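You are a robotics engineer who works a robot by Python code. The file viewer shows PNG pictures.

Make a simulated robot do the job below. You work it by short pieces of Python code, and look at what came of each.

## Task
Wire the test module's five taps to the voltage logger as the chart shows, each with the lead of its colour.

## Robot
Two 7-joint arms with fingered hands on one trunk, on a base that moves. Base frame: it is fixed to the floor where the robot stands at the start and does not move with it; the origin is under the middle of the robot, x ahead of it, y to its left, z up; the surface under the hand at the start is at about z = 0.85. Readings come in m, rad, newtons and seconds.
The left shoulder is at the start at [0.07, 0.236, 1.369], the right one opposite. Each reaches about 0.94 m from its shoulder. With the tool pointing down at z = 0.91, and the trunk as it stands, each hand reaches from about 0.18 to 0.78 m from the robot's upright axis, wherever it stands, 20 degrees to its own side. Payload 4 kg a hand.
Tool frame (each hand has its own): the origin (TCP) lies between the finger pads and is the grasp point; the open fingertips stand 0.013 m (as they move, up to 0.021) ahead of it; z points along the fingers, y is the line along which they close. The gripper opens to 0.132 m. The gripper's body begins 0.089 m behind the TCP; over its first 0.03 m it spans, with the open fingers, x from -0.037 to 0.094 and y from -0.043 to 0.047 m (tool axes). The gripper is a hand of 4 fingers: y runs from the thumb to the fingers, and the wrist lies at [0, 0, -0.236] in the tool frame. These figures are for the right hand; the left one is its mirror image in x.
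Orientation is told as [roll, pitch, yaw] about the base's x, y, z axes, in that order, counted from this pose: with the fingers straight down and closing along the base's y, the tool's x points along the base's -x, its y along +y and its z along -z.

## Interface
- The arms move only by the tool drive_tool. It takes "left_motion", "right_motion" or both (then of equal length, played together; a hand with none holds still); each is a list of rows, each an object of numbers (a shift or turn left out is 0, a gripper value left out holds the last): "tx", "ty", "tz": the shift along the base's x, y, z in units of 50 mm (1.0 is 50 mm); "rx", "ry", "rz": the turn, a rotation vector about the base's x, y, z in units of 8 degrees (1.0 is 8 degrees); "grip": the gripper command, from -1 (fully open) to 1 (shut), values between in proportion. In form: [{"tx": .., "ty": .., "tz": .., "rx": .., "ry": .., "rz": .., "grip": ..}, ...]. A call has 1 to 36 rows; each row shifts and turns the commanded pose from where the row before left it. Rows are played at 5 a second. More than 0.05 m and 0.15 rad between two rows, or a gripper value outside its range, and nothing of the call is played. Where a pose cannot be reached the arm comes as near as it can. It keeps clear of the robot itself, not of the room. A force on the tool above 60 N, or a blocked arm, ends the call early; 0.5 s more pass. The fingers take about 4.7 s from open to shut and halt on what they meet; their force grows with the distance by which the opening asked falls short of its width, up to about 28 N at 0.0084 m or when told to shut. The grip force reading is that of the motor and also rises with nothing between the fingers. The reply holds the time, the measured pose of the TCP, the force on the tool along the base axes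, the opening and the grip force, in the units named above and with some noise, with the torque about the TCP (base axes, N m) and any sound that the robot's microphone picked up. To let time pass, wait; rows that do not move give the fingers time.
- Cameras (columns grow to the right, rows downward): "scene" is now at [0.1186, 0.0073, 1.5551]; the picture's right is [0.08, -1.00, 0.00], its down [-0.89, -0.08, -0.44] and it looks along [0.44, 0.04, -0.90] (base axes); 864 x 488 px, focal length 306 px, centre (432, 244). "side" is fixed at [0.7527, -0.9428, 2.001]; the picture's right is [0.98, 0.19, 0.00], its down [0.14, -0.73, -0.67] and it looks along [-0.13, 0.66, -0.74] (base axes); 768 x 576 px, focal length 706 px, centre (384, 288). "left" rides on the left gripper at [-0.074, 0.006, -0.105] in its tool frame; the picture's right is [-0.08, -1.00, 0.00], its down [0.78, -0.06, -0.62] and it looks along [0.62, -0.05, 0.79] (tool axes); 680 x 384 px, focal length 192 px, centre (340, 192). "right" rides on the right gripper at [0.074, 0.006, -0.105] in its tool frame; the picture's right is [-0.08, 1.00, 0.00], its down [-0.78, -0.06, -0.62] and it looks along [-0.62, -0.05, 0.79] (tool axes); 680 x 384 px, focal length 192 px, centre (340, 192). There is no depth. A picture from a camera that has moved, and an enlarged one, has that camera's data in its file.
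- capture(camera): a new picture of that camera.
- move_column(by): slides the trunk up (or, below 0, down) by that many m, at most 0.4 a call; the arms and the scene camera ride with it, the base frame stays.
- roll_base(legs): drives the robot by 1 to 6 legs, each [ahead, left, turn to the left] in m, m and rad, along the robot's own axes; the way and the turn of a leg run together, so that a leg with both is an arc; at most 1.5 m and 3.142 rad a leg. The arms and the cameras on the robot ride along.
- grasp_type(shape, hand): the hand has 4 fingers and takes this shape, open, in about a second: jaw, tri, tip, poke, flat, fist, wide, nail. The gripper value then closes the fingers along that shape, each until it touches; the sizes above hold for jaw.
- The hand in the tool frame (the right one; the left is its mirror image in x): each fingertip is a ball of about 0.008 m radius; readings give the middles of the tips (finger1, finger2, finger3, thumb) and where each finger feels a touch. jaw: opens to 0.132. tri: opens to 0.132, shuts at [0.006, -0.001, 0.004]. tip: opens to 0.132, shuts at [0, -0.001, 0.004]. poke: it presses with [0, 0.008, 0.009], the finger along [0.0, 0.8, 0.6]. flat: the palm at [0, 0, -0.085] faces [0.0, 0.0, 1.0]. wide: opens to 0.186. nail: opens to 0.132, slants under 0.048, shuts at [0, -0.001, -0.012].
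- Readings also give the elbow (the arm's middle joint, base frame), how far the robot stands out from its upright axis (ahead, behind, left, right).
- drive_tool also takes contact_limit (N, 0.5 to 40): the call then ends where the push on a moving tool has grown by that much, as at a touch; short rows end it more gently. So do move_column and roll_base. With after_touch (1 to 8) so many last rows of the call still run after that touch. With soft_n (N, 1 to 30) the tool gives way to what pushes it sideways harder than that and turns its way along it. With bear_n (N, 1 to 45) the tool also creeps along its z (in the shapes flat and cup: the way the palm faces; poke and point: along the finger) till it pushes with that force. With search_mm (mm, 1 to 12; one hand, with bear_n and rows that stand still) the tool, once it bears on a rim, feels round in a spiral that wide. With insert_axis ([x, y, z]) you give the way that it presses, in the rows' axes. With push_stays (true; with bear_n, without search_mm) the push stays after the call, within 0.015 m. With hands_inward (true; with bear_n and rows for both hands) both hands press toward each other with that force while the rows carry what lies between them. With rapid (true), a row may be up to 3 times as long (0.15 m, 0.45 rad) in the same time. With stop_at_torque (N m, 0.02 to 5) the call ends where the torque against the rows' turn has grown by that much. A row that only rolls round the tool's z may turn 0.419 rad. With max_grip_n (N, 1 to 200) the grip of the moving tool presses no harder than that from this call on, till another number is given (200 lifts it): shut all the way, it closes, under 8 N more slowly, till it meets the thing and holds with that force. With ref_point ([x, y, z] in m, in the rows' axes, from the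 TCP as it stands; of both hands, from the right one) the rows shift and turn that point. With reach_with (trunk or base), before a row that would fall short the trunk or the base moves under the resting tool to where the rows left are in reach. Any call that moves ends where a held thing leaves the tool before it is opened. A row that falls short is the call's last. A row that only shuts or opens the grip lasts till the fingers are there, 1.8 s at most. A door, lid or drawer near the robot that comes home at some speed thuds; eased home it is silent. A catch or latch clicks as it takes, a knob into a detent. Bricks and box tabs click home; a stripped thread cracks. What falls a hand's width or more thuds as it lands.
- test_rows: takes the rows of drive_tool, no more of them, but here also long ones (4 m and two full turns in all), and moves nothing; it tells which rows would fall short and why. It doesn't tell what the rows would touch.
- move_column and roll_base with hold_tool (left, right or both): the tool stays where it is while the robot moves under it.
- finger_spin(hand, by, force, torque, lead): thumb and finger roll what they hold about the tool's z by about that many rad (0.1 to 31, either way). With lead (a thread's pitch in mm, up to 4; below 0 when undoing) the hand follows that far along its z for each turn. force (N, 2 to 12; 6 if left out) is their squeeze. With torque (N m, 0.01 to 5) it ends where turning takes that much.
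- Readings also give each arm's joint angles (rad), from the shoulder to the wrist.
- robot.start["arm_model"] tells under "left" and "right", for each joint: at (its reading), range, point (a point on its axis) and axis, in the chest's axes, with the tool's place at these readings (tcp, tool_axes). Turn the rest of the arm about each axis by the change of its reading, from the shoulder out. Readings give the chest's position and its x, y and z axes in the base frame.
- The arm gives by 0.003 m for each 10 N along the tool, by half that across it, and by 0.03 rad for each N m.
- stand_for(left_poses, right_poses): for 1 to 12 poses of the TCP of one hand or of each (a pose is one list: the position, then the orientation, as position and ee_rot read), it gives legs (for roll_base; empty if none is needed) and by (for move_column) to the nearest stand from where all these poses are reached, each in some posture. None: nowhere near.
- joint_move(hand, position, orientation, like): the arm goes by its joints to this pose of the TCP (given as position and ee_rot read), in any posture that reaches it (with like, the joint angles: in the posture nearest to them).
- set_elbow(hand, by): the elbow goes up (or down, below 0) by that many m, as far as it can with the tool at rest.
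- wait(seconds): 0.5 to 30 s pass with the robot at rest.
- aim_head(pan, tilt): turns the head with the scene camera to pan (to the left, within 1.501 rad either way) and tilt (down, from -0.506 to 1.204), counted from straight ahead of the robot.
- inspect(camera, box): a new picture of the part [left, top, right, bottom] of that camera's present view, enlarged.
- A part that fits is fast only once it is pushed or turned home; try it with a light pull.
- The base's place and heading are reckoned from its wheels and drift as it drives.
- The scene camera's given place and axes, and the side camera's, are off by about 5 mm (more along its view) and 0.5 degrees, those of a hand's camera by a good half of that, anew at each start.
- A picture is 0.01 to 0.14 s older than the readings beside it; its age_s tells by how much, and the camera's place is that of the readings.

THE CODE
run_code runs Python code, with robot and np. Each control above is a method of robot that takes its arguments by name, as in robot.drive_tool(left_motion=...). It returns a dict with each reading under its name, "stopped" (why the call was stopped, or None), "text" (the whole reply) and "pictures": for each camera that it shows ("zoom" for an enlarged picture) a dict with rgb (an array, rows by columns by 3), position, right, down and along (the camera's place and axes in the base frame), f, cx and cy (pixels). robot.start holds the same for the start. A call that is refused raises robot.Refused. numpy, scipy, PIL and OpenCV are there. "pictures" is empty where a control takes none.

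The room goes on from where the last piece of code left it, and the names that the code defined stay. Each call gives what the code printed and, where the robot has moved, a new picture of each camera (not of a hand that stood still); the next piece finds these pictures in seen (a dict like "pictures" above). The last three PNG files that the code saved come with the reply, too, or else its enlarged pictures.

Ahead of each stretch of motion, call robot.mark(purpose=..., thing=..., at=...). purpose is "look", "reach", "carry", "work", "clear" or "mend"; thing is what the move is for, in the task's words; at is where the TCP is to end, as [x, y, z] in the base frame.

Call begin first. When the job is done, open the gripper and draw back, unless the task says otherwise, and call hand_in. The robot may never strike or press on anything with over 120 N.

Request:
begin()

```text
The code runs in /workdir/runs/start0.
time_s: 0.0
left_position: [0.4621, 0.4067, 1.1972]
left_ee_rot: [0.0, 0.001, 0.0]
left_contact_force: [-0.8, 0.3, -1.2]
left_torque: [0.05, -0.01, 0.05]
left_gripper_width: 0.1318
left_finger_force: 0.1
left_shape: jaw
left_fingertips: [[-0.0231, 0.0741, 0.0052], [-0.0007, 0.0724, 0.0047], [0.0226, 0.0738, 0.0054], [0.0002, -0.0765, 0.0046]]
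left_joint angles: [-0.37, 2.295, 0.328, 1.951, -1.159, 0.557, -2.382]
left_elbow: [0.1846, 0.4866, 1.5786]
right_position: [0.4106, -0.0343, 1.1605]
right_ee_rot: [-0.001, 0.001, 0.0]
right_contact_force: [-0.6, -0.4, -0.5]
right_torque: [-0.03, -0.01, 0.03]
right_gripper_width: 0.132
right_finger_force: 0.0
right_shape: jaw
right_fingertips: [[0.0238, 0.074, 0.0047], [-0.0003, 0.0741, 0.0046], [-0.0227, 0.0736, 0.0055], [0.0001, -0.075, 0.0037]]
right_joint angles: [1.943, 0.337, -1.628, 2.063, -1.461, 0.337, 1.735]
right_elbow: [0.3876, -0.322, 1.4883]
trunk travel left (down, up): [-0.848, 0.092]
robot x, y, heading: [-0.0008, 0.0025, 0.003]
stands out: [0.563, 0.288, 0.575, 0.379]
chest position: [0.0048, 0.0015, 1.3686]
chest axes: [[1.0, 0.0, -0.0032], [0.0, 1.0, -0.0012], [0.0032, 0.0012, 1.0]]
head pan, tilt: [0.084, 1.112]
at 0 s; pictures: scene, right, left, side
```

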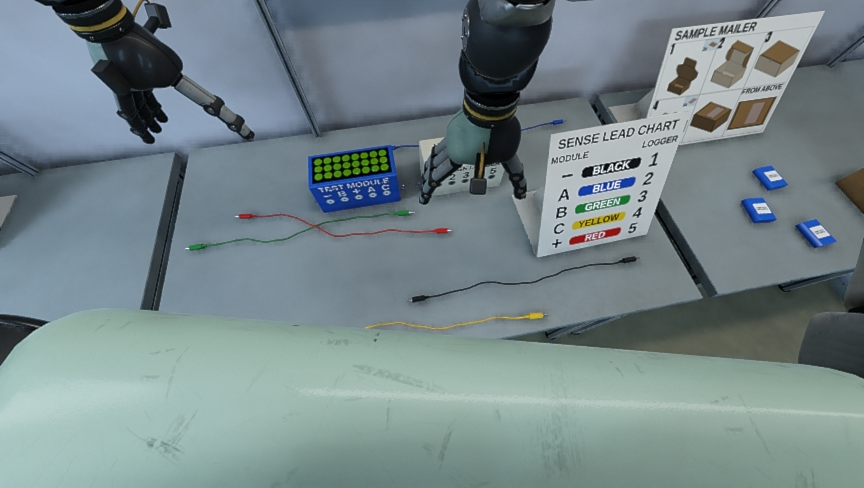

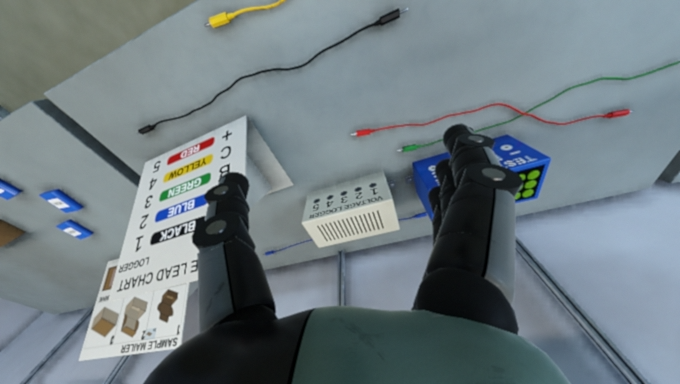

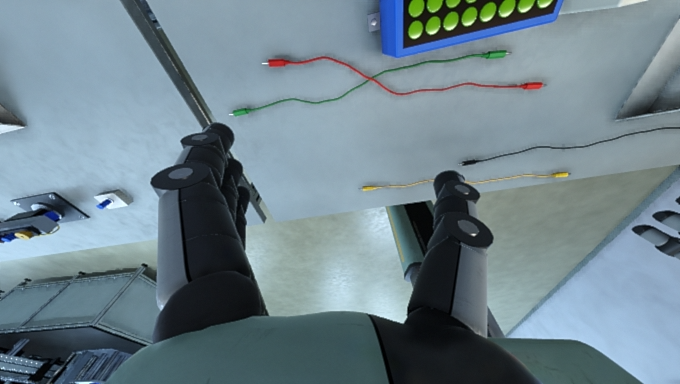

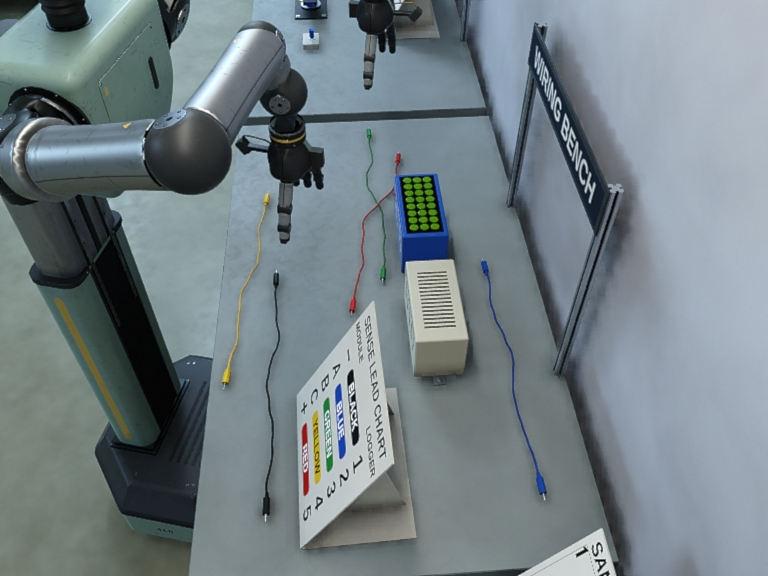

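```python
import numpy as np
from PIL import Image
print(robot.start.keys())
for k,v in robot.start['pictures'].items():
    print(k,{a:(b if a!='rgb' else b.shape) for a,b in v.items()})
print(robot.start['arm_model'])
r=robot.inspect(camera='scene',box=[290,120,450,230])
z1=r['pictures']['zoom']
r=robot.inspect(camera='right',box=[290,160,450,260])
z2=r['pictures']['zoom']
r=robot.inspect(camera='scene',box=[510,100,710,270])
print({a:(b if a!='rgb' else b.shape) for a,b in z1.items()})
```

```text
dict_keys(['stopped', 'text', 'time_s', 'left_position', 'left_ee_rot', 'left_contact_force', 'left_torque', 'left_gripper_width', 'left_finger_force', 'left_shape', 'left_fingertips', 'left_joint angles', 'left_elbow', 'right_position', 'right_ee_rot', 'right_contact_force', 'right_torque', 'right_gripper_width', 'right_finger_force', 'right_shape', 'right_fingertips', 'right_joint angles', 'right_elbow', 'trunk travel left (down, up)', 'robot x, y, heading', 'stands out', 'chest position', 'chest axes', 'head pan, tilt', 'pictures', 'arm_model'])
scene {'position': array([0.1186, 0.0073, 1.5551]), 'right': array([ 0.084 , -0.9965,  0.001 ]), 'down': array([-0.8948, -0.0758, -0.44  ]), 'along': array([ 0.4385,  0.0361, -0.898 ]), 'f': 305.9, 'cx': 432.0, 'cy': 244.0, 'age_s': 0.03, 'rgb': (488, 864, 3)}
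right {'position': array([ 0.3348, -0.0278,  1.2641]), 'right': array([ 0.0788,  0.9969, -0.0019]), 'down': array([ 0.7853, -0.0609,  0.6161]), 'along': array([ 0.614 , -0.05  , -0.7878]), 'f': 191.7, 'cx': 340.0, 'cy': 192.0, 'age_s': 0.047, 'rgb': (384, 680, 3)}
left {'position': array([0.5369, 0.4126, 1.3007]), 'right': array([ 0.0793, -0.9969, -0.    ]), 'down': array([-0.785 , -0.0625,  0.6163]), 'along': array([-0.6144, -0.0489, -0.7875]), 'f': 191.7, 'cx': 340.0, 'cy': 192.0, 'age_s': 0.021, 'rgb': (384, 680, 3)}
side {'position': array([ 0.7527, -0.9428,  2.001 ]), 'right': array([0.9812, 0.1931, 0.    ]), 'down': array([ 0.1434, -0.7287, -0.6696]), 'along': array([-0.1293,  0.657 , -0.7427]), 'f': 706.3, 'cx': 384.0, 'cy': 288.0, 'age_s': 0.036, 'rgb': (576, 768, 3)}
{'left': {'at': [-0.37053, 2.29563, 0.3283, 1.95093, -1.1582, 0.55693, -2.38237], 'range': [[-1.15192, 2.96706], [-0.40143, 2.56563], [-2.56563, 2.56563], [0.03491, 2.51327], [-1.46608, 1.46608], [-2.00713, 2.00713], [-3.00197, 3.00197]], 'point': [[0.0656, 0.1606, 0.0007], [0.0656, 0.2338, 0.0008], [0.0905, 0.3117, 0.0654], [0.1788, 0.4868, 0.2125], [0.4247, 0.3728, 0.1348], [0.4536, 0.403, 0.0684], [0.4539, 0.4031, 0.0134]], 'axis': [[0.0, -1.0, -0.0012], [0.9333, 0.0005, -0.3591], [-0.2381, -0.7478, -0.6198], [0.0464, 0.6286, -0.7763], [-0.5811, -0.6151, -0.5329], [-0.7257, 0.688, -0.0029], [-0.0055, -0.0017, 1.0]], 'slides': [False, False, False, False, False, False, False], 'tcp': [0.4549, 0.4034, -0.1679], 'tool_axes': [[-1.0, -0.0004, -0.0055], [-0.0005, 1.0, 0.0017], [0.0055, 0.0017, -1.0]]}, 'right': {'at': [1.94185, 0.33667, -1.62909, 2.06333, -1.46032, 0.33685, 1.73556], 'range': [[-1.15192, 2.96706], [-0.40143, 2.56563], [-2.56563, 2.56563], [0.03491, 2.51327], [-1.46608, 1.46608], [-2.00713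, 2.00713], [-3.00197, 3.00197]], 'point': [[0.0656, -0.164, 0.0003], [0.0656, -0.2372, 0.0002], [0.1572, -0.2717, 0.0361], [0.3811, -0.3225, 0.122], [0.3749, -0.0413, 0.1036], [0.4009, -0.037, 0.0297], [0.4012, -0.0369, -0.0253]], 'axis': [[0.0, -1.0, -0.0012], [0.3656, 0.0012, -0.9308], [0.8785, -0.3308, 0.3446], [-0.347, 0.0538, 0.9363], [0.9293, 0.154, 0.3356], [-0.1636, 0.9865, 0.0004], [0.0053, 0.0013, -1.0]], 'slides': [False, False, False, False, False, False, False], 'tcp': [0.4022, -0.0366, -0.2067], 'tool_axes': [[-1.0, 0.0004, -0.0053], [0.0003, 1.0, 0.0013], [0.0053, 0.0013, -1.0]]}}
{'position': array([0.1186, 0.0073, 1.5551]), 'right': array([ 0.084 , -0.9965,  0.001 ]), 'down': array([-0.8948, -0.0758, -0.44  ]), 'along': array([ 0.4385,  0.0361, -0.898 ]), 'f': 1357.2, 'cx': 707.1, 'cy': 550.1, 'age_s': 0.03, 'rgb': (488, 864, 3)}
at 0 s; pictures: 002_zoom.png, 003_zoom.png, 004_zoom.png
```

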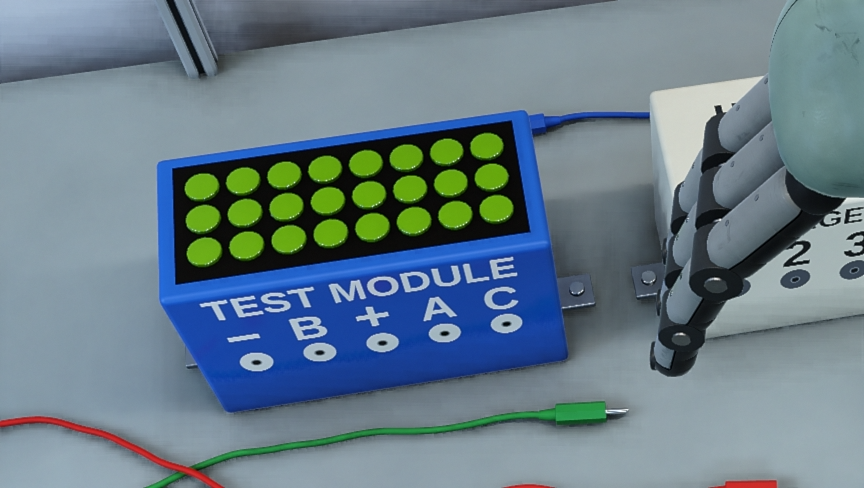

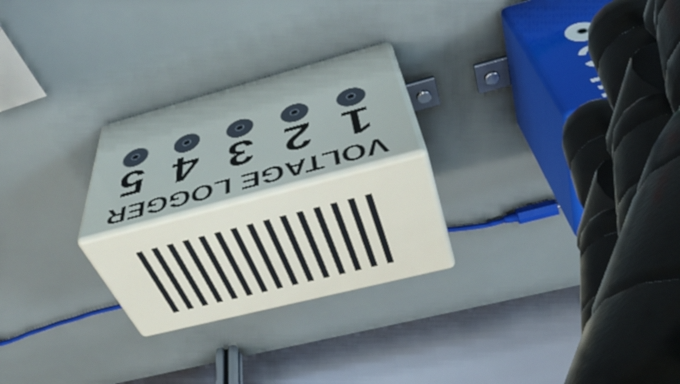

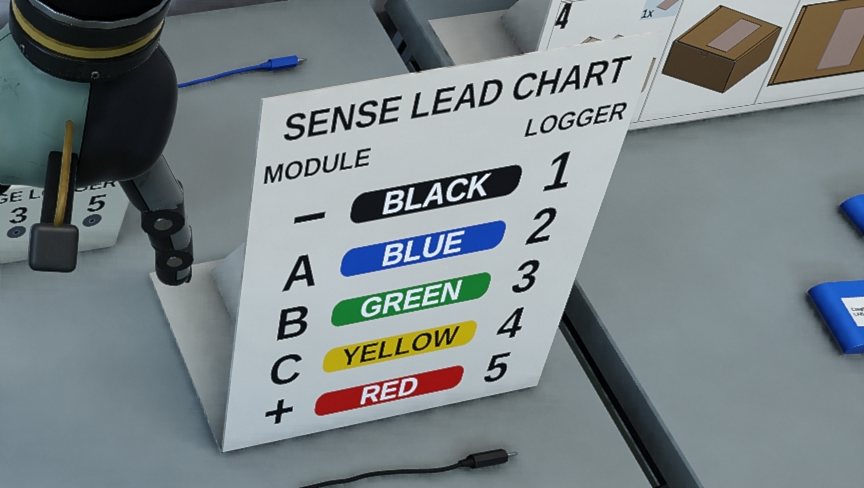

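```python
import cv2, pickle
def zoom(cam,box):
    return robot.inspect(camera=cam,box=[int(b) for b in box])['pictures']['zoom']
def ray(p,u,v):
    d=p['along']+p['right']*(u-p['cx'])/p['f']+p['down']*(v-p['cy'])/p['f']
    return np.array(p['position'],float),d/np.linalg.norm(d)
def onz(p,u,v,z):
    o,d=ray(p,u,v); return o+d*(z-o[2])/d[2]
def proj(p,X):
    d=np.array(X,float)-p['position']
    M=np.array([p['right'],p['down'],p['along']]).T
    c=np.linalg.solve(M,d)
    return np.array([p['cx']+p['f']*c[0]/c[2],p['cy']+p['f']*c[1]/c[2]])
def tri(*obs):
    A=np.zeros((3,3));b=np.zeros(3);rs=[]
    for p,u,v in obs:
        o,d=ray(p,u,v);M=np.eye(3)-np.outer(d,d);A+=M;b+=M@o;rs.append((o,M))
    X=np.linalg.solve(A,b)
    return X,[float(np.linalg.norm(M@(X-o))) for o,M in rs]
def save(p,name):
    Image.fromarray(p['rgb'] if isinstance(p,dict) else p).save(name)
np.set_printoptions(precision=4,suppress=True)
s1=zoom('side',[340,160,500,280]);s2=zoom('side',[340,250,532,394]);s3=zoom('side',[440,400,600,520])
save(s1,'a.png');save(s2,'b.png');save(s3,'c.png')
```

```text
at 0 s; pictures: a.png, b.png, c.png
```

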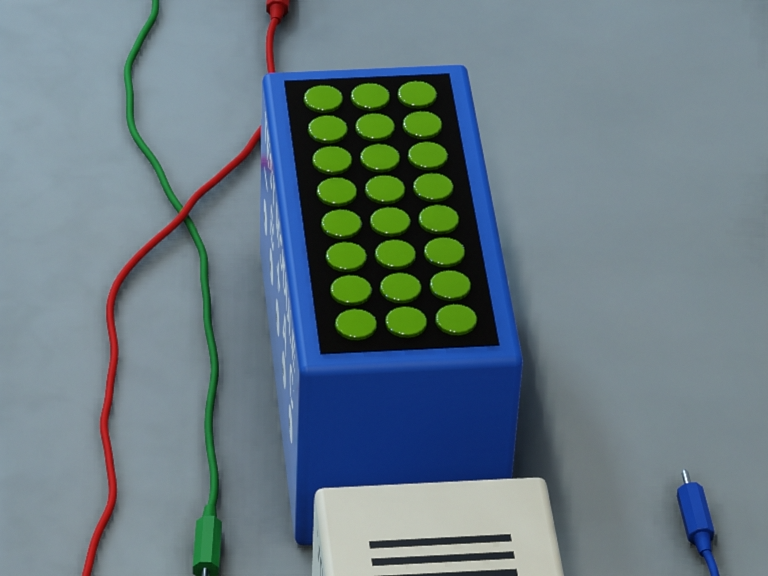

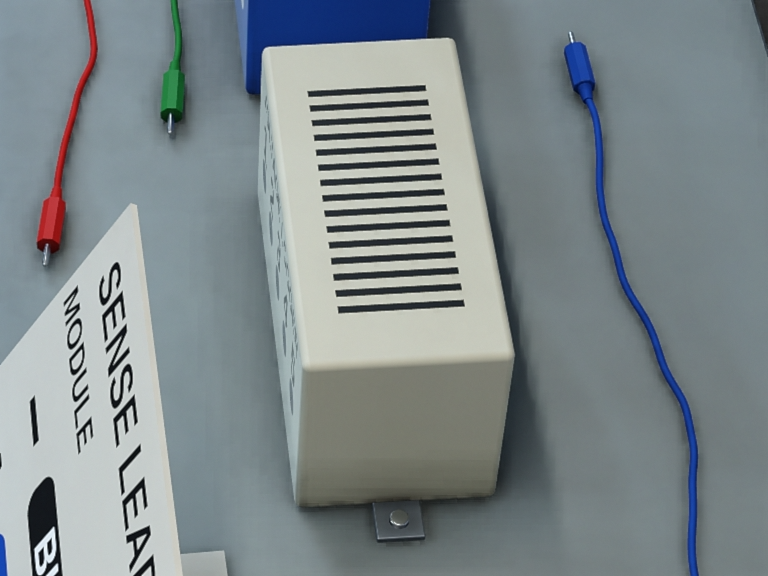

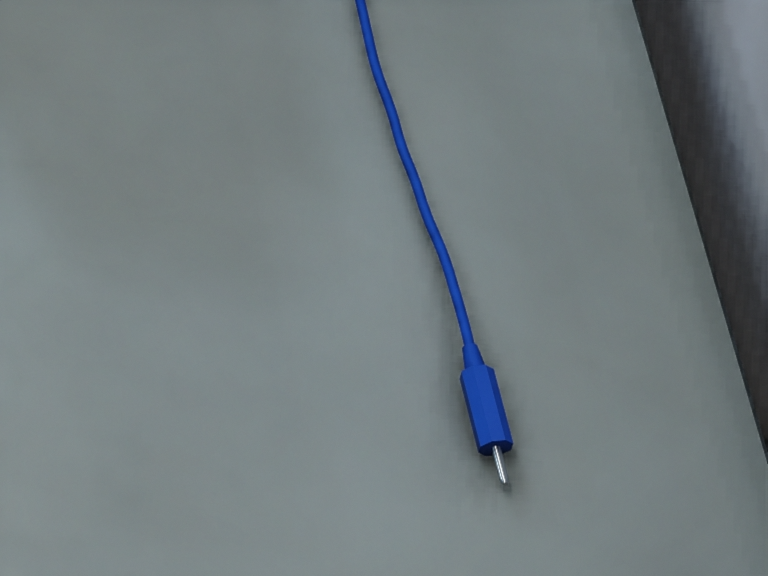

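```python
from PIL import ImageDraw
W={'scene':(864,488),'side':(768,576),'left':(680,384),'right':(680,384)}
def zc(cam,u,v,k=6):
    w,h=W[cam];bw,bh=w/k,h/k
    l=min(max(u-bw/2,0),w-bw);t=min(max(v-bh/2,0),h-bh)
    return zoom(cam,[round(l),round(t),round(l+bw),round(t+bh)])
def crop(p,u,v,w,h,s=1):
    # crop around (u,v) and rescale; gives a new pic dict
    l=int(round(u-w/2));t=int(round(v-h/2))
    im=Image.fromarray(p['rgb']).crop((l,t,l+w,t+h)).resize((int(w*s),int(h*s)),Image.BICUBIC)
    q=dict(p);q['rgb']=np.array(im);q['f']=p['f']*s;q['cx']=(p['cx']-l)*s;q['cy']=(p['cy']-t)*s
    return q
def grid(ims,n):
    ims=[i['rgb'] if isinstance(i,dict) else i for i in ims]
    h,w=ims[0].shape[:2];m=(len(ims)+n-1)//n
    G=np.zeros((h*m,w*n,3),np.uint8)
    for i,a in enumerate(ims):G[(i//n)*h:(i//n+1)*h,(i%n)*w:(i%n+1)*w]=a
    return G
P0=robot.start['pictures']
side_px={'kL':(276,278),'kR':(266,508),'bL':(485,267),'bR':(541,486),'gL':(369,134),'gR':(383,275),'yL':(267,200),'yR':(226,378),'rL':(398,158),'rR':(353,306)}
Z={}
for k,(u,v) in side_px.items():
    X=onz(P0['side'],u,v,0.857);print(k,X)
    for cam in ['side','scene']:
        uu,vv=proj(P0[cam],X)
        z=zc(cam,uu,vv);a,b=proj(z,X)
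        Z[k,cam]=crop(z,a,b,200,200,1.5)
save(grid([Z[k,'side'] for k in side_px],4),'a.png');save(grid([Z[k,'scene'] for k in side_px],4),'b.png')
```

```text
kL [0.3137 0.0523 0.857 ]
kR [ 0.4538 -0.4644  0.857 ]
bL [0.7634 0.1751 0.857 ]
bR [ 0.9113 -0.3334  0.857 ]
gL [0.4049 0.6136 0.857 ]
gR [0.5439 0.1069 0.857 ]
yL [0.2153 0.2993 0.857 ]
yR [ 0.296  -0.2231  0.857 ]
rL [0.5011 0.5253 0.857 ]
rR [0.4987 0.0057 0.857 ]
at 0 s; pictures: a.png, b.png
```

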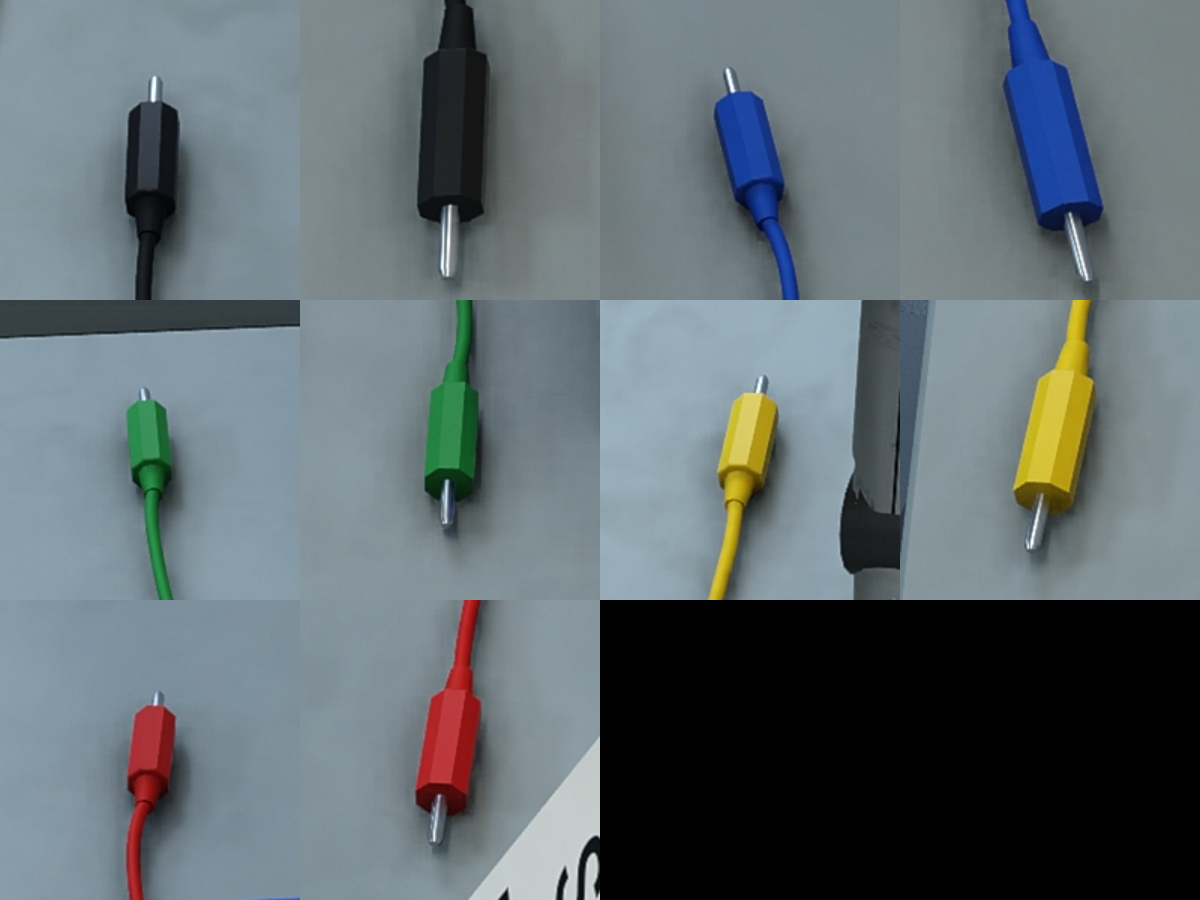

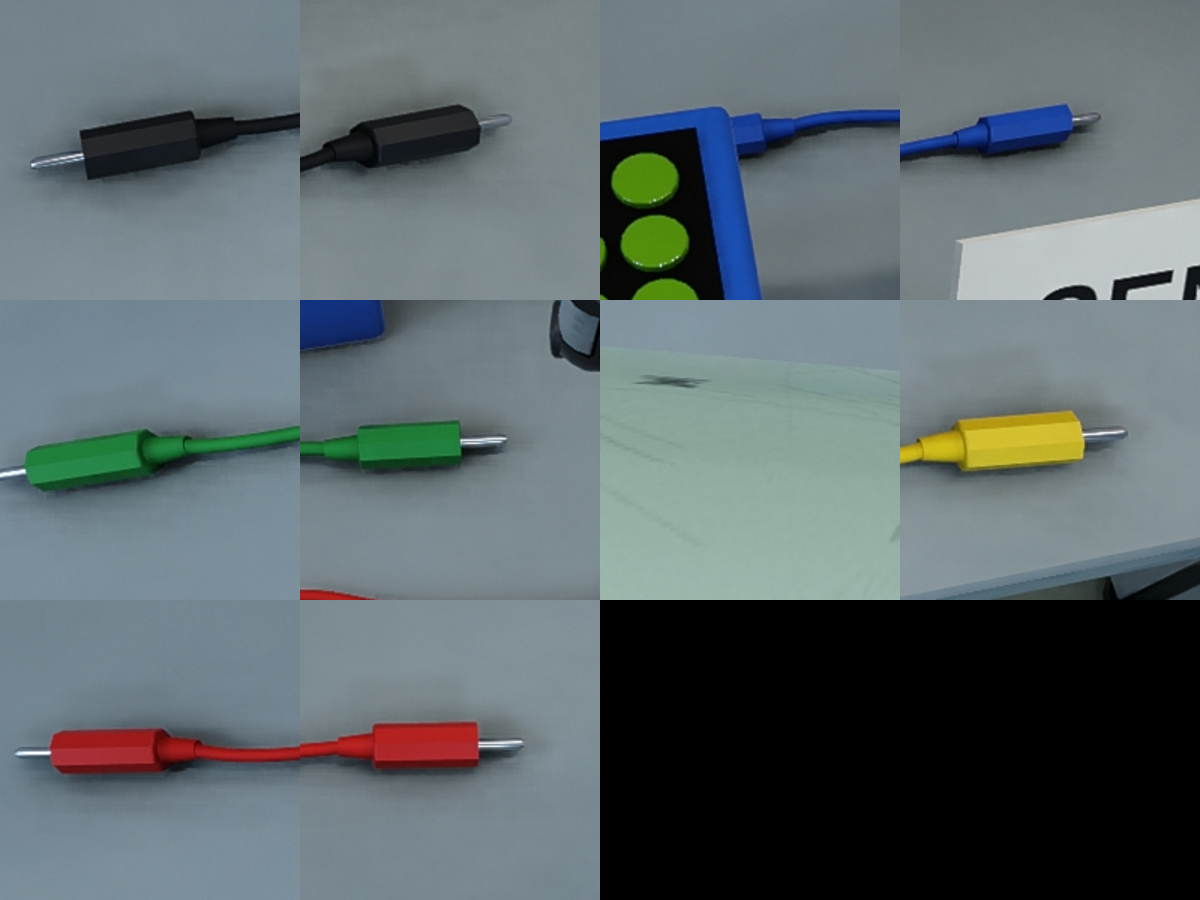

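```python
sd={'kL':((156,76),(148,235)),'kR':((148,278),(160,5)),'bL':((128,68),(168,222)),'bR':((187,281),(120,22)),'gL':((144,88),(153,190)),'gR':((148,228),(158,62)),'yL':((163,76),(136,202)),'yR':((132,251),(176,43)),'rL':((159,92),(143,203)),'rR':((135,245),(162,70))}
sc={'kL':((30,164),(234,126)),'kR':((212,119),(29,153)),'bL':(None,(196,126)),'bR':((201,117),(55,139)),'gL':(None,(188,146)),'gR':((208,140),(24,149)),'yR':((228,132),(21,150)),'rL':((14,153),(198,150)),'rR':((224,144),(38,147))}
for k in sc:
    pts=[]
    for i in range(2):
        if sc[k][i] is None: continue
        X,e=tri((Z[k,'side'],*sd[k][i]),(Z[k,'scene'],*sc[k][i]));pts.append(X)
        print(k,i,X,np.round(e,4))
    if len(pts)==2:
        d=pts[0]-pts[1];print('   len',np.linalg.norm(d),'yaw',np.degrees(np.arctan2(d[1],d[0])))
zs_m=zc('scene',358,192);zr_l=zc('right',348,205);zs_l=zc('scene',462,175)
save(zs_m,'a.png');save(crop(zr_l,340,192,680,384,1.5),'b.png');save(zs_l,'c.png')
```

```text
kL 0 [0.3072 0.0822 0.8525] [0.0018 0.0018]
kL 1 [0.3214 0.0301 0.8532] [0.002 0.002]
   len 0.05406297941122014 yaw 105.21459764505565
kR 0 [ 0.4631 -0.4863  0.8555] [0.003 0.003]
kR 1 [ 0.4486 -0.4337  0.8555] [0.0028 0.0028]
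   len 0.05456143616939148 yaw -74.60889714594438
bL 1 [0.7723 0.1585 0.8549] [0.0042 0.0042]
bR 0 [ 0.9231 -0.3548  0.8572] [0.0051 0.0051]
bR 1 [ 0.9078 -0.3028  0.8572] [0.0052 0.0052]
   len 0.05422795136672156 yaw -73.62662078813445
gL 1 [0.4083 0.6069 0.85  ] [0.0022 0.0022]
gR 0 [0.5492 0.0886 0.8522] [0.0029 0.0029]
gR 1 [0.5407 0.1428 0.8537] [0.0027 0.0027]
   len 0.054885371762054075 yaw -81.1666476926619
yR 0 [ 0.3016 -0.2457  0.8539] [0.002 0.002]
yR 1 [ 0.2925 -0.1922  0.8546] [0.0018 0.0018]
   len 0.05431011719999875 yaw -80.32430632838586
rL 0 [0.498  0.5672 0.8499] [0.0033 0.0033]
rL 1 [0.5031 0.512  0.8514] [0.0029 0.0029]
   len 0.055381633708367954 yaw 95.35179220149458
rR 0 [ 0.5024 -0.0173  0.8526] [0.0028 0.0028]
rR 1 [0.4966 0.0364 0.8535] [0.0026 0.0026]
   len 0.054062565787680164 yaw -83.79357254365726
at 0 s; pictures: a.png, b.png, c.png
```

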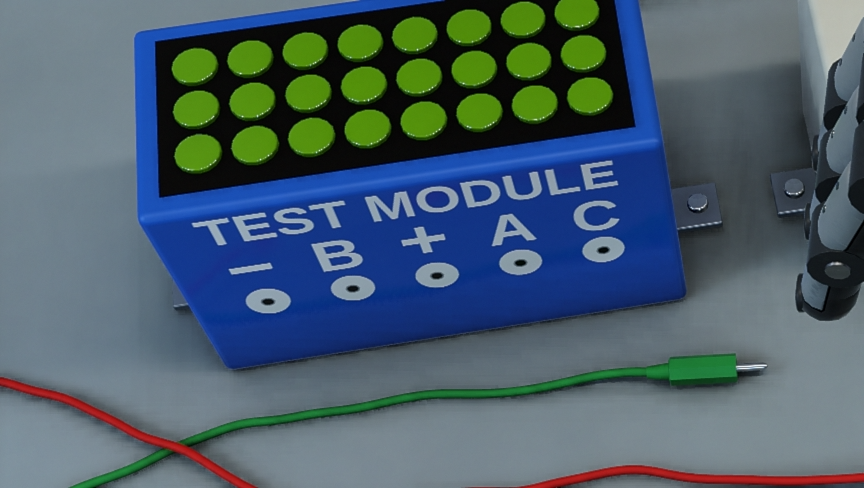

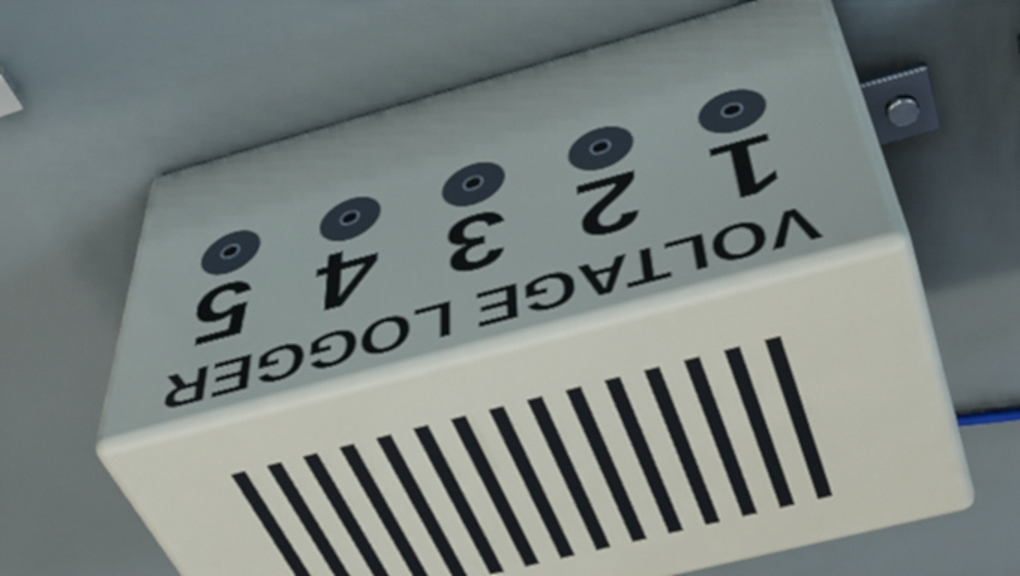

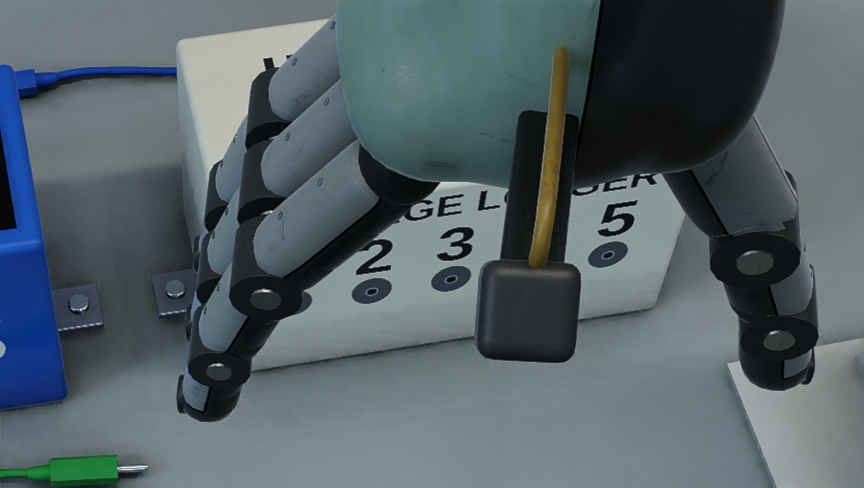

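```python
X0={}
for k,(u,v) in side_px.items(): X0[k]=onz(P0['side'],u,v,0.855)
lk=['gL','rL','gR','rR','kL','yL','yR']; rk=['kL','kR','yR','rR','gR','rL','bR','bL']
for cam,ks in (('left',lk),('right',rk)):
    for k in ks:
        uu,vv=proj(P0[cam],X0[k]);z=zc(cam,uu,vv);a,b=proj(z,X0[k])
        Z[k,cam]=crop(z,a,b,300,300,1)
save(grid([Z[k,'left'] for k in lk],4),'a.png');save(grid([Z[k,'right'] for k in rk],4),'b.png')
zl_m=zoom('left',[360,0,580,124]);save(zl_m,'c.png')
```

```text
at 0 s; pictures: a.png, b.png, c.png
```

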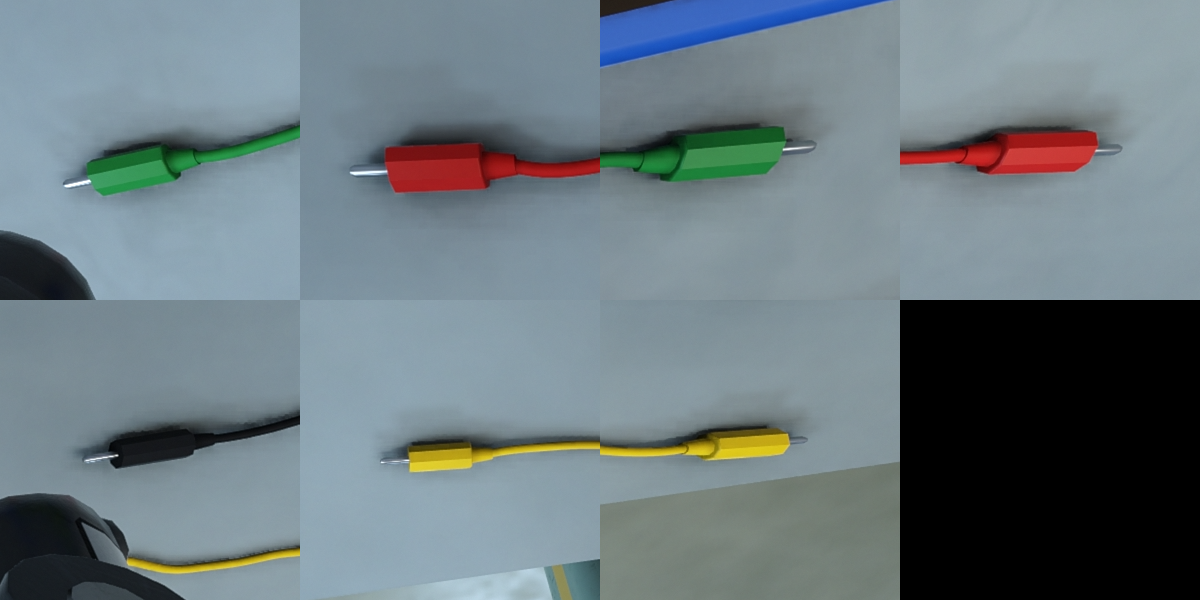

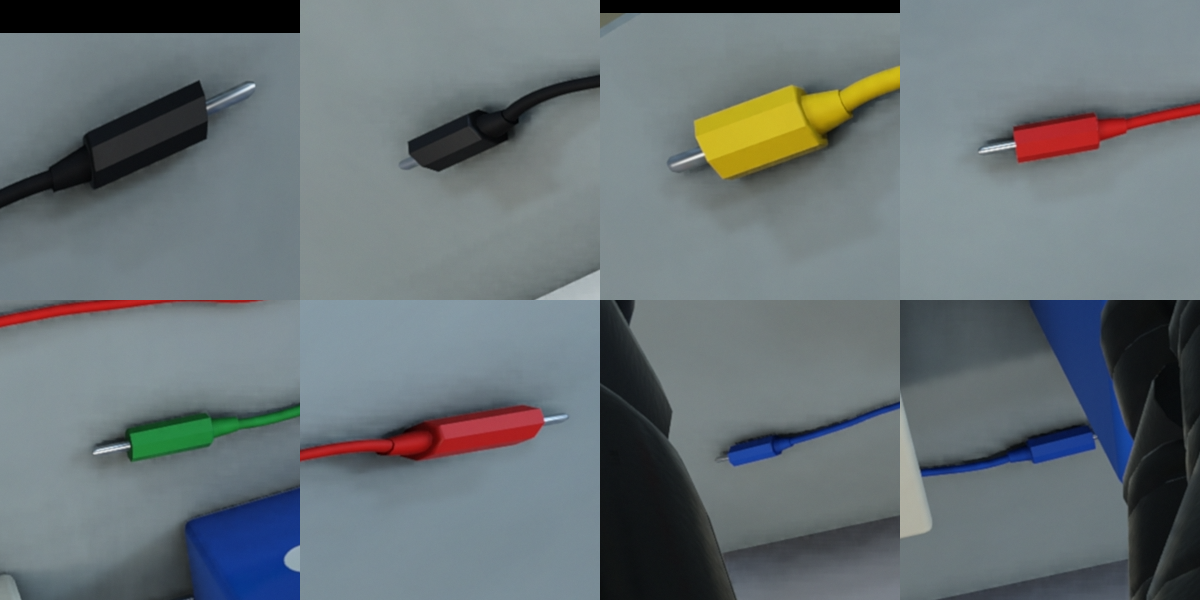

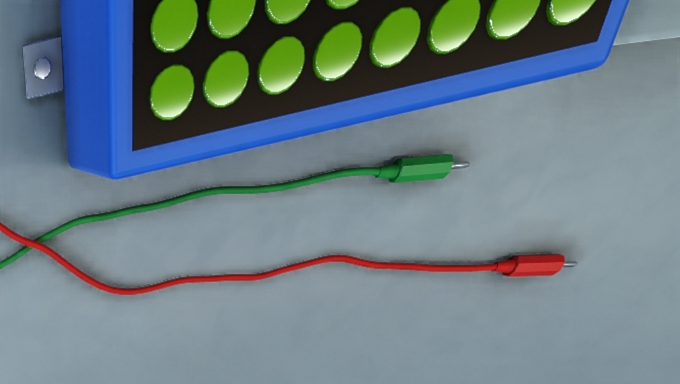

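```python
from scipy.optimize import least_squares
from scipy.spatial.transform import Rotation as Rot
def meta(p): return {k:v for k,v in p.items() if k!='rgb'}
OBS=[] # (point, cam, pic, u, v, sigma px)
def add(n,cam,p,uv,s=1.5):
    if uv is not None: OBS.append((n,cam,meta(p),uv[0],uv[1],s))
lf={'gL':((62,185),(196,157)),'rL':((49,171),(215,165)),'gR':((217,146),(39,161)),'rR':((223,149),(64,155)),'kL':((84,160),(214,138)),'yL':((81,161),(193,154)),'yR':((208,139),(86,149))}
rt={'kL':((255,86),(52,179)),'kR':((99,166),(210,115)),'yR':((67,164),(245,102)),'rR':((79,150),(226,124)),'gR':((93,151),(238,125)),'rL':((268,117),(85,146)),'bR':((119,159),(193,140)),'bL':(None,(108,158))}
for cam,D in (('side',sd),('scene',sc),('left',lf),('right',rt)):
    for k in D:
        for i in range(2): add(k+'tb'[i],cam,Z[k,cam],D[k][i],2.5)
for n,a,b in (('mBL',(172,169),(449,74)),('mBR',(512,120),(499,345)),('mFR',(530,233),(321,354)),('mFL',(176,284),(285,81))):
    add(n,'scene',z1,a);add(n,'side',s1,b)
add('mFL','left',zl_m,(132,151))
zr15=crop(zr_l,340,192,680,384,1.5)
for n,a in zip('12345',[(732,110),(600,147),(473,183.5),(349.5,218),(230.5,251.5)]): add('J'+n,'right',zr15,a)
for n,a in zip('235',[(372,291),(451,279),(608,255)]): add('J'+n,'scene',zs_l,a)
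for n,a in zip('-B+AC',[(268,301),(353,288),(437,275),(520.5,262.5),(603.5,250)]): add('J'+n,'scene',zs_m,a)
add('JC','right',z2,(580,32),3)
add('sL','right',zr15,(903,112));add('sL','scene',zs_l,(175,288));add('sM','scene',zs_m,(698,200));add('sM','right',z2,(492,79))
CAMS=['side','scene','left','right']
CAL={c:np.zeros(6) for c in CAMS}
def fix(p,cam,c=None):
    c=CAL[cam] if c is None else c
    M=np.array([p['right'],p['down'],p['along']]).T
    U,_,Vt=np.linalg.svd(M);M=U@Vt
    q=dict(p);q['position']=p['position']+M@c[:3];M=M@Rot.from_rotvec(c[3:]).as_matrix()
    q['right'],q['down'],q['along']=M.T
    return q
def jacks(b):
    J={}
    for j,names in enumerate(('-B+AC','12345')):
        x,y,yaw=b[3*j:3*j+3]
        for i,n in enumerate(names):
            J['J'+n]=np.array([x,y,b[6]])+(2-i)*b[7]*np.array([-np.sin(yaw),np.cos(yaw),0])
    return J
PT={}
EXTRA=[]
def bundle(verbose=True):
    global JB,ZP
    names=sorted({o[0] for o in OBS if o[0][0]!='J'})
    x0=[CAL[c] for c in CAMS]+[JB,[0.856]]
    for n in names:
        ob=[o for o in OBS if o[0]==n]
        x0.append(tri(*[(o[2],o[3],o[4]) for o in ob])[0] if len(ob)>1 else onz(ob[0][2],ob[0][3],ob[0][4],0.856))
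    x0=np.concatenate(x0)
    def un(x):
        P=dict(zip(names,x[33:].reshape(-1,3)));P.update(jacks(x[24:32]));return dict(zip(CAMS,x[:24].reshape(4,6))),P
    def res(x):
        C,P=un(x);r=[]
        for n,cam,p,u,v,s in OBS: r+=list((proj(fix(p,cam,C[cam]),P[n])-[u,v])/s)
        for c in CAMS:
            k=1 if c in('side','scene') else .55
            r+=list(C[c]/(k*np.array([.004,.004,.007,.007,.007,.007])))
        for n in names:
            if len(n)==3 and n[2] in 'tb': r.append((P[n][2]-x[32])/0.0004)
        for f in EXTRA: r+=list(f(x,C,P))
        return np.array(r)
    s=least_squares(res,x0,x_scale=0.005,loss='soft_l1',f_scale=2)
    C,P=un(s.x);CAL.update(C);PT.update(P);JB=s.x[24:32];ZP=s.x[32]
    sig=np.sqrt(np.diag(np.linalg.inv(s.jac.T@s.jac)))
    if verbose:
        print('rms',np.sqrt(np.mean(s.fun**2)));print(C);print('JB',JB,sig[24:32],'zp',ZP,sig[32])
        for i,o in enumerate(OBS):
            if np.abs(s.fun[2*i:2*i+2]).max()>2:print('  big',o[0],o[1],s.fun[2*i:2*i+2]*o[5])
JB=np.array([.56,.23,.17,.6,-.03,.17,.9,.034])
bundle()
for n in PT: print(n,PT[n])
```

```text
rms 0.3073700404119213
{'side': array([-0.0004, -0.0017, -0.0009,  0.0002, -0.002 , -0.0048]), 'scene': array([ 0.0013,  0.0004,  0.0012, -0.0082,  0.0012,  0.001 ]), 'left': array([-0.0004,  0.0001,  0.0014, -0.0015, -0.0019,  0.004 ]), 'right': array([-0.0002,  0.0005,  0.0009,  0.0021,  0.002 , -0.0012])}
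JB [ 0.5512  0.2298  0.2675  0.6261 -0.0414  0.2702  0.8956  0.0362] [0.0031 0.0022 0.0071 0.0034 0.0017 0.0047 0.0045 0.0003] zp 0.8533667819846897 0.002583272004996932
bLb [0.7665 0.1578 0.8535]
bLt [0.751  0.2098 0.8534]
bRb [ 0.9035 -0.3021  0.8535]
bRt [ 0.919  -0.3539  0.8533]
gLb [0.4022 0.6005 0.8534]
gLt [0.3883 0.6524 0.8533]
gRb [0.5353 0.1414 0.8535]
gRt [0.5432 0.0872 0.8532]
kLb [0.3166 0.0286 0.8534]
kLt [0.3023 0.0804 0.8533]
kRb [ 0.4443 -0.434   0.8534]
kRt [ 0.4589 -0.4867  0.8533]
mBL [0.6114 0.3452 0.9628]
mBR [0.6621 0.1612 0.9634]
mFL [0.5346 0.3238 0.9627]
mFR [0.5851 0.1407 0.9619]
rLb [0.497  0.5074 0.8534]
rLt [0.4914 0.5612 0.8533]
rRb [0.4913 0.0353 0.8534]
rRt [ 0.4971 -0.0184  0.8532]
sL [0.6429 0.0856 0.8526]
sM [0.6307 0.1296 0.8536]
yLb [0.2111 0.2818 0.8535]
yLt [0.2021 0.3343 0.8533]
yRb [ 0.2881 -0.193   0.8535]
yRt [ 0.2969 -0.2464  0.8532]
J- [0.532  0.2996 0.8956]
JB [0.5416 0.2647 0.8956]
J+ [0.5512 0.2298 0.8956]
JA [0.5607 0.1948 0.8956]
JC [0.5703 0.1599 0.8956]
J1 [0.6068 0.0285 0.8956]
J2 [ 0.6164 -0.0064  0.8956]
J3 [ 0.6261 -0.0414  0.8956]
J4 [ 0.6358 -0.0763  0.8956]
J5 [ 0.6454 -0.1112  0.8956]
at 0 s; pictures: none, as the robot has not moved
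```

```python
h1=zc('side',292,200,5);h2=zoom('scene',[80,30,280,150]);h3=zoom('side',[250,380,480,560])
save(h1,'a.png');save(h2,'b.png');save(h3,'c.png')
```

```text
at 0 s; pictures: a.png, b.png, c.png
```

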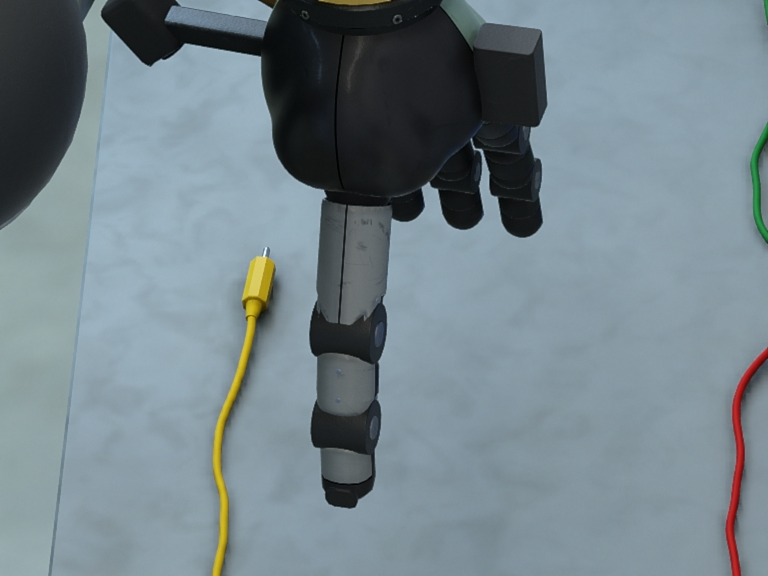

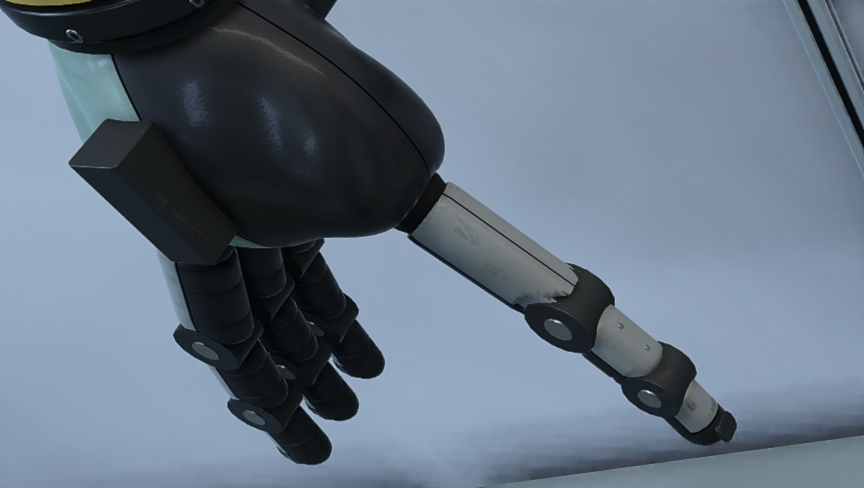

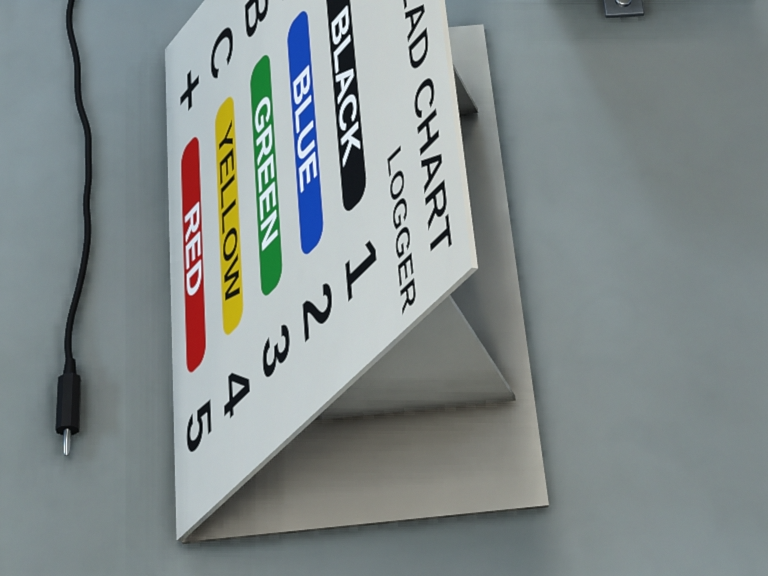

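```python
S=lambda p:fix(p,'side');C_=lambda p:fix(p,'scene')
TZ=0.8465
n_=np.array([np.cos(.269),np.sin(.269),0]);t_=np.array([-np.sin(.269),np.cos(.269),0]);ez=np.array([0,0,1.])
def nt(X): return np.array([X@n_,X@t_,X[2]])
for nm,uv in (('FL',(165,48)),('FR',(178,541)),('BR',(549,505)),('BL',(484,26))):
    X=onz(S(h3),*uv,TZ+.002);print('chart',nm,X,nt(X))
X,e=tri((S(h3),472,268),(C_(P0['scene']),691,108));print('chart TR',X,e,nt(X))
X,e=tri((S(s2),132,204),(C_(P0['scene']),551,134));print('chart TL',X,e,nt(X))
for nm,uv in (('post1',(558,372)),('post2',(511,206)),('tblback',(487,117)),('tblback2',(610,545)),('front',(190,572)),('front2',(231,210))):
    X=onz(S(P0['side']),*uv,TZ);print(nm,X,nt(X))
for nm,uv in (('logFL',(263,48)),('logBL',(454,39)),('logBR',(514,355)),('logFR',(302,366))):
    X=onz(S(s2),*uv,.9625);print(nm,X,nt(X))
for nm,uv in (('logFRb',(297,506)),('logBRb',(495,494))):
    X=onz(S(s2),*uv,TZ);print(nm,X,nt(X))
for nm,uv in (('mFL',(262,73)),('mBL',(467,66)),('mBR',(521,359)),('mFR',(300,371))):
    X=onz(S(s1),*uv,.9625);print(nm,X,nt(X))
for k in PT: print(k,nt(PT[k]))
# sign height
o,d=ray(S(P0['side']),616,188);Xp=onz(S(P0['side']),558,372,TZ);s=(Xp[1]-o[1])/d[1];print('post top',o+s*d)
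```

```text
chart FL [ 0.4375 -0.2285  0.8485] [ 0.361  -0.3365  0.8485]
chart FR [ 0.5281 -0.5174  0.8485] [ 0.3716 -0.6392  0.8485]
chart BR [ 0.7125 -0.4608  0.8485] [ 0.5644 -0.6335  0.8485]
chart BL [ 0.6237 -0.1745  0.8485] [ 0.5549 -0.3339  0.8485]
chart TR [ 0.6732 -0.4744  1.1163] [0.002205658046173938, 0.002205658046174] [ 0.5229 -0.6363  1.1163]
chart TL [ 0.5831 -0.1872  1.1133] [0.0006040833767291172, 0.000604083376729045] [ 0.5124 -0.3354  1.1133]
post1 [ 0.9321 -0.0713  0.8465] [ 0.8796 -0.3165  0.8465]
post2 [0.8006 0.4095 0.8465] [0.8807 0.182  0.8465]
tblback [0.7041 0.7754 0.8465] [0.8848 0.5604 0.8465]
tblback2 [ 1.0294 -0.4081  0.8465] [ 0.8839 -0.667   0.8465]
front [ 0.3628 -0.5883  0.8465] [ 0.1934 -0.6636  0.8465]
front2 [0.1301 0.2578 0.8465] [0.1939 0.214  0.8465]
logFL [0.5979 0.0572 0.9625] [ 0.5916 -0.1038  0.9625]
logBL [0.693  0.0832 0.9625] [ 0.6902 -0.104   0.9625]
logBR [ 0.7478 -0.1156  0.9625] [ 0.6902 -0.3101  0.9625]
logFR [ 0.6521 -0.1416  0.9625] [ 0.591  -0.3098  0.9625]
logFRb [ 0.6533 -0.139   0.8465] [ 0.5928 -0.3076  0.8465]
logBRb [ 0.7485 -0.1123  0.8465] [ 0.6917 -0.3072  0.8465]
mFL [0.5227 0.3278 0.9625] [0.591  0.1771 0.9625]
mBL [0.6189 0.3529 0.9625] [0.6905 0.1757 0.9625]
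mBR [0.6728 0.1548 0.9625] [ 0.6897 -0.0296  0.9625]
mFR [0.5781 0.1277 0.9625] [ 0.5913 -0.0306  0.9625]
bLb [ 0.7809 -0.0516  0.8535]
bLt [0.7797 0.0027 0.8534]
bRb [ 0.7907 -0.5313  0.8535]
bRt [ 0.7919 -0.5855  0.8533]
gLb [0.5473 0.472  0.8534]
gLt [0.5478 0.5257 0.8533]
gRb [ 0.5536 -0.006   0.8535]
gRt [ 0.5469 -0.0603  0.8532]
kLb [ 0.3128 -0.0566  0.8534]
kLt [ 0.3128 -0.0028  0.8533]
kRb [ 0.313  -0.5365  0.8534]
kRt [ 0.313  -0.5912  0.8533]
mBL [0.6812 0.1703 0.9628]
mBR [ 0.6812 -0.0206  0.9634]
mFL [0.6015 0.17   0.9627]
mFR [ 0.6015 -0.0199  0.9619]
rLb [0.614  0.357  0.8534]
rLt [0.6229 0.4104 0.8533]
rRb [ 0.483  -0.0966  0.8534]
rRt [ 0.4743 -0.1499  0.8532]
sL [ 0.6425 -0.0884  0.8526]
sM [ 0.6424 -0.0426  0.8536]
yLb [0.2784 0.2155 0.8535]
yLt [0.2837 0.2686 0.8533]
yRb [ 0.2265 -0.2626  0.8535]
yRt [ 0.2207 -0.3164  0.8532]
J- [0.5925 0.1475 0.8956]
JB [0.5925 0.1113 0.8956]
J+ [0.5924 0.075  0.8956]
JA [0.5924 0.0388 0.8956]
JC [0.5923 0.0026 0.8956]
J1 [ 0.5925 -0.1338  0.8956]
J2 [ 0.5925 -0.17    0.8956]
J3 [ 0.5926 -0.2063  0.8956]
J4 [ 0.5926 -0.2425  0.8956]
J5 [ 0.5927 -0.2787  0.8956]
post top [ 0.9315 -0.0713  1.3194]
at 0 s; pictures: none, as the robot has not moved
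```

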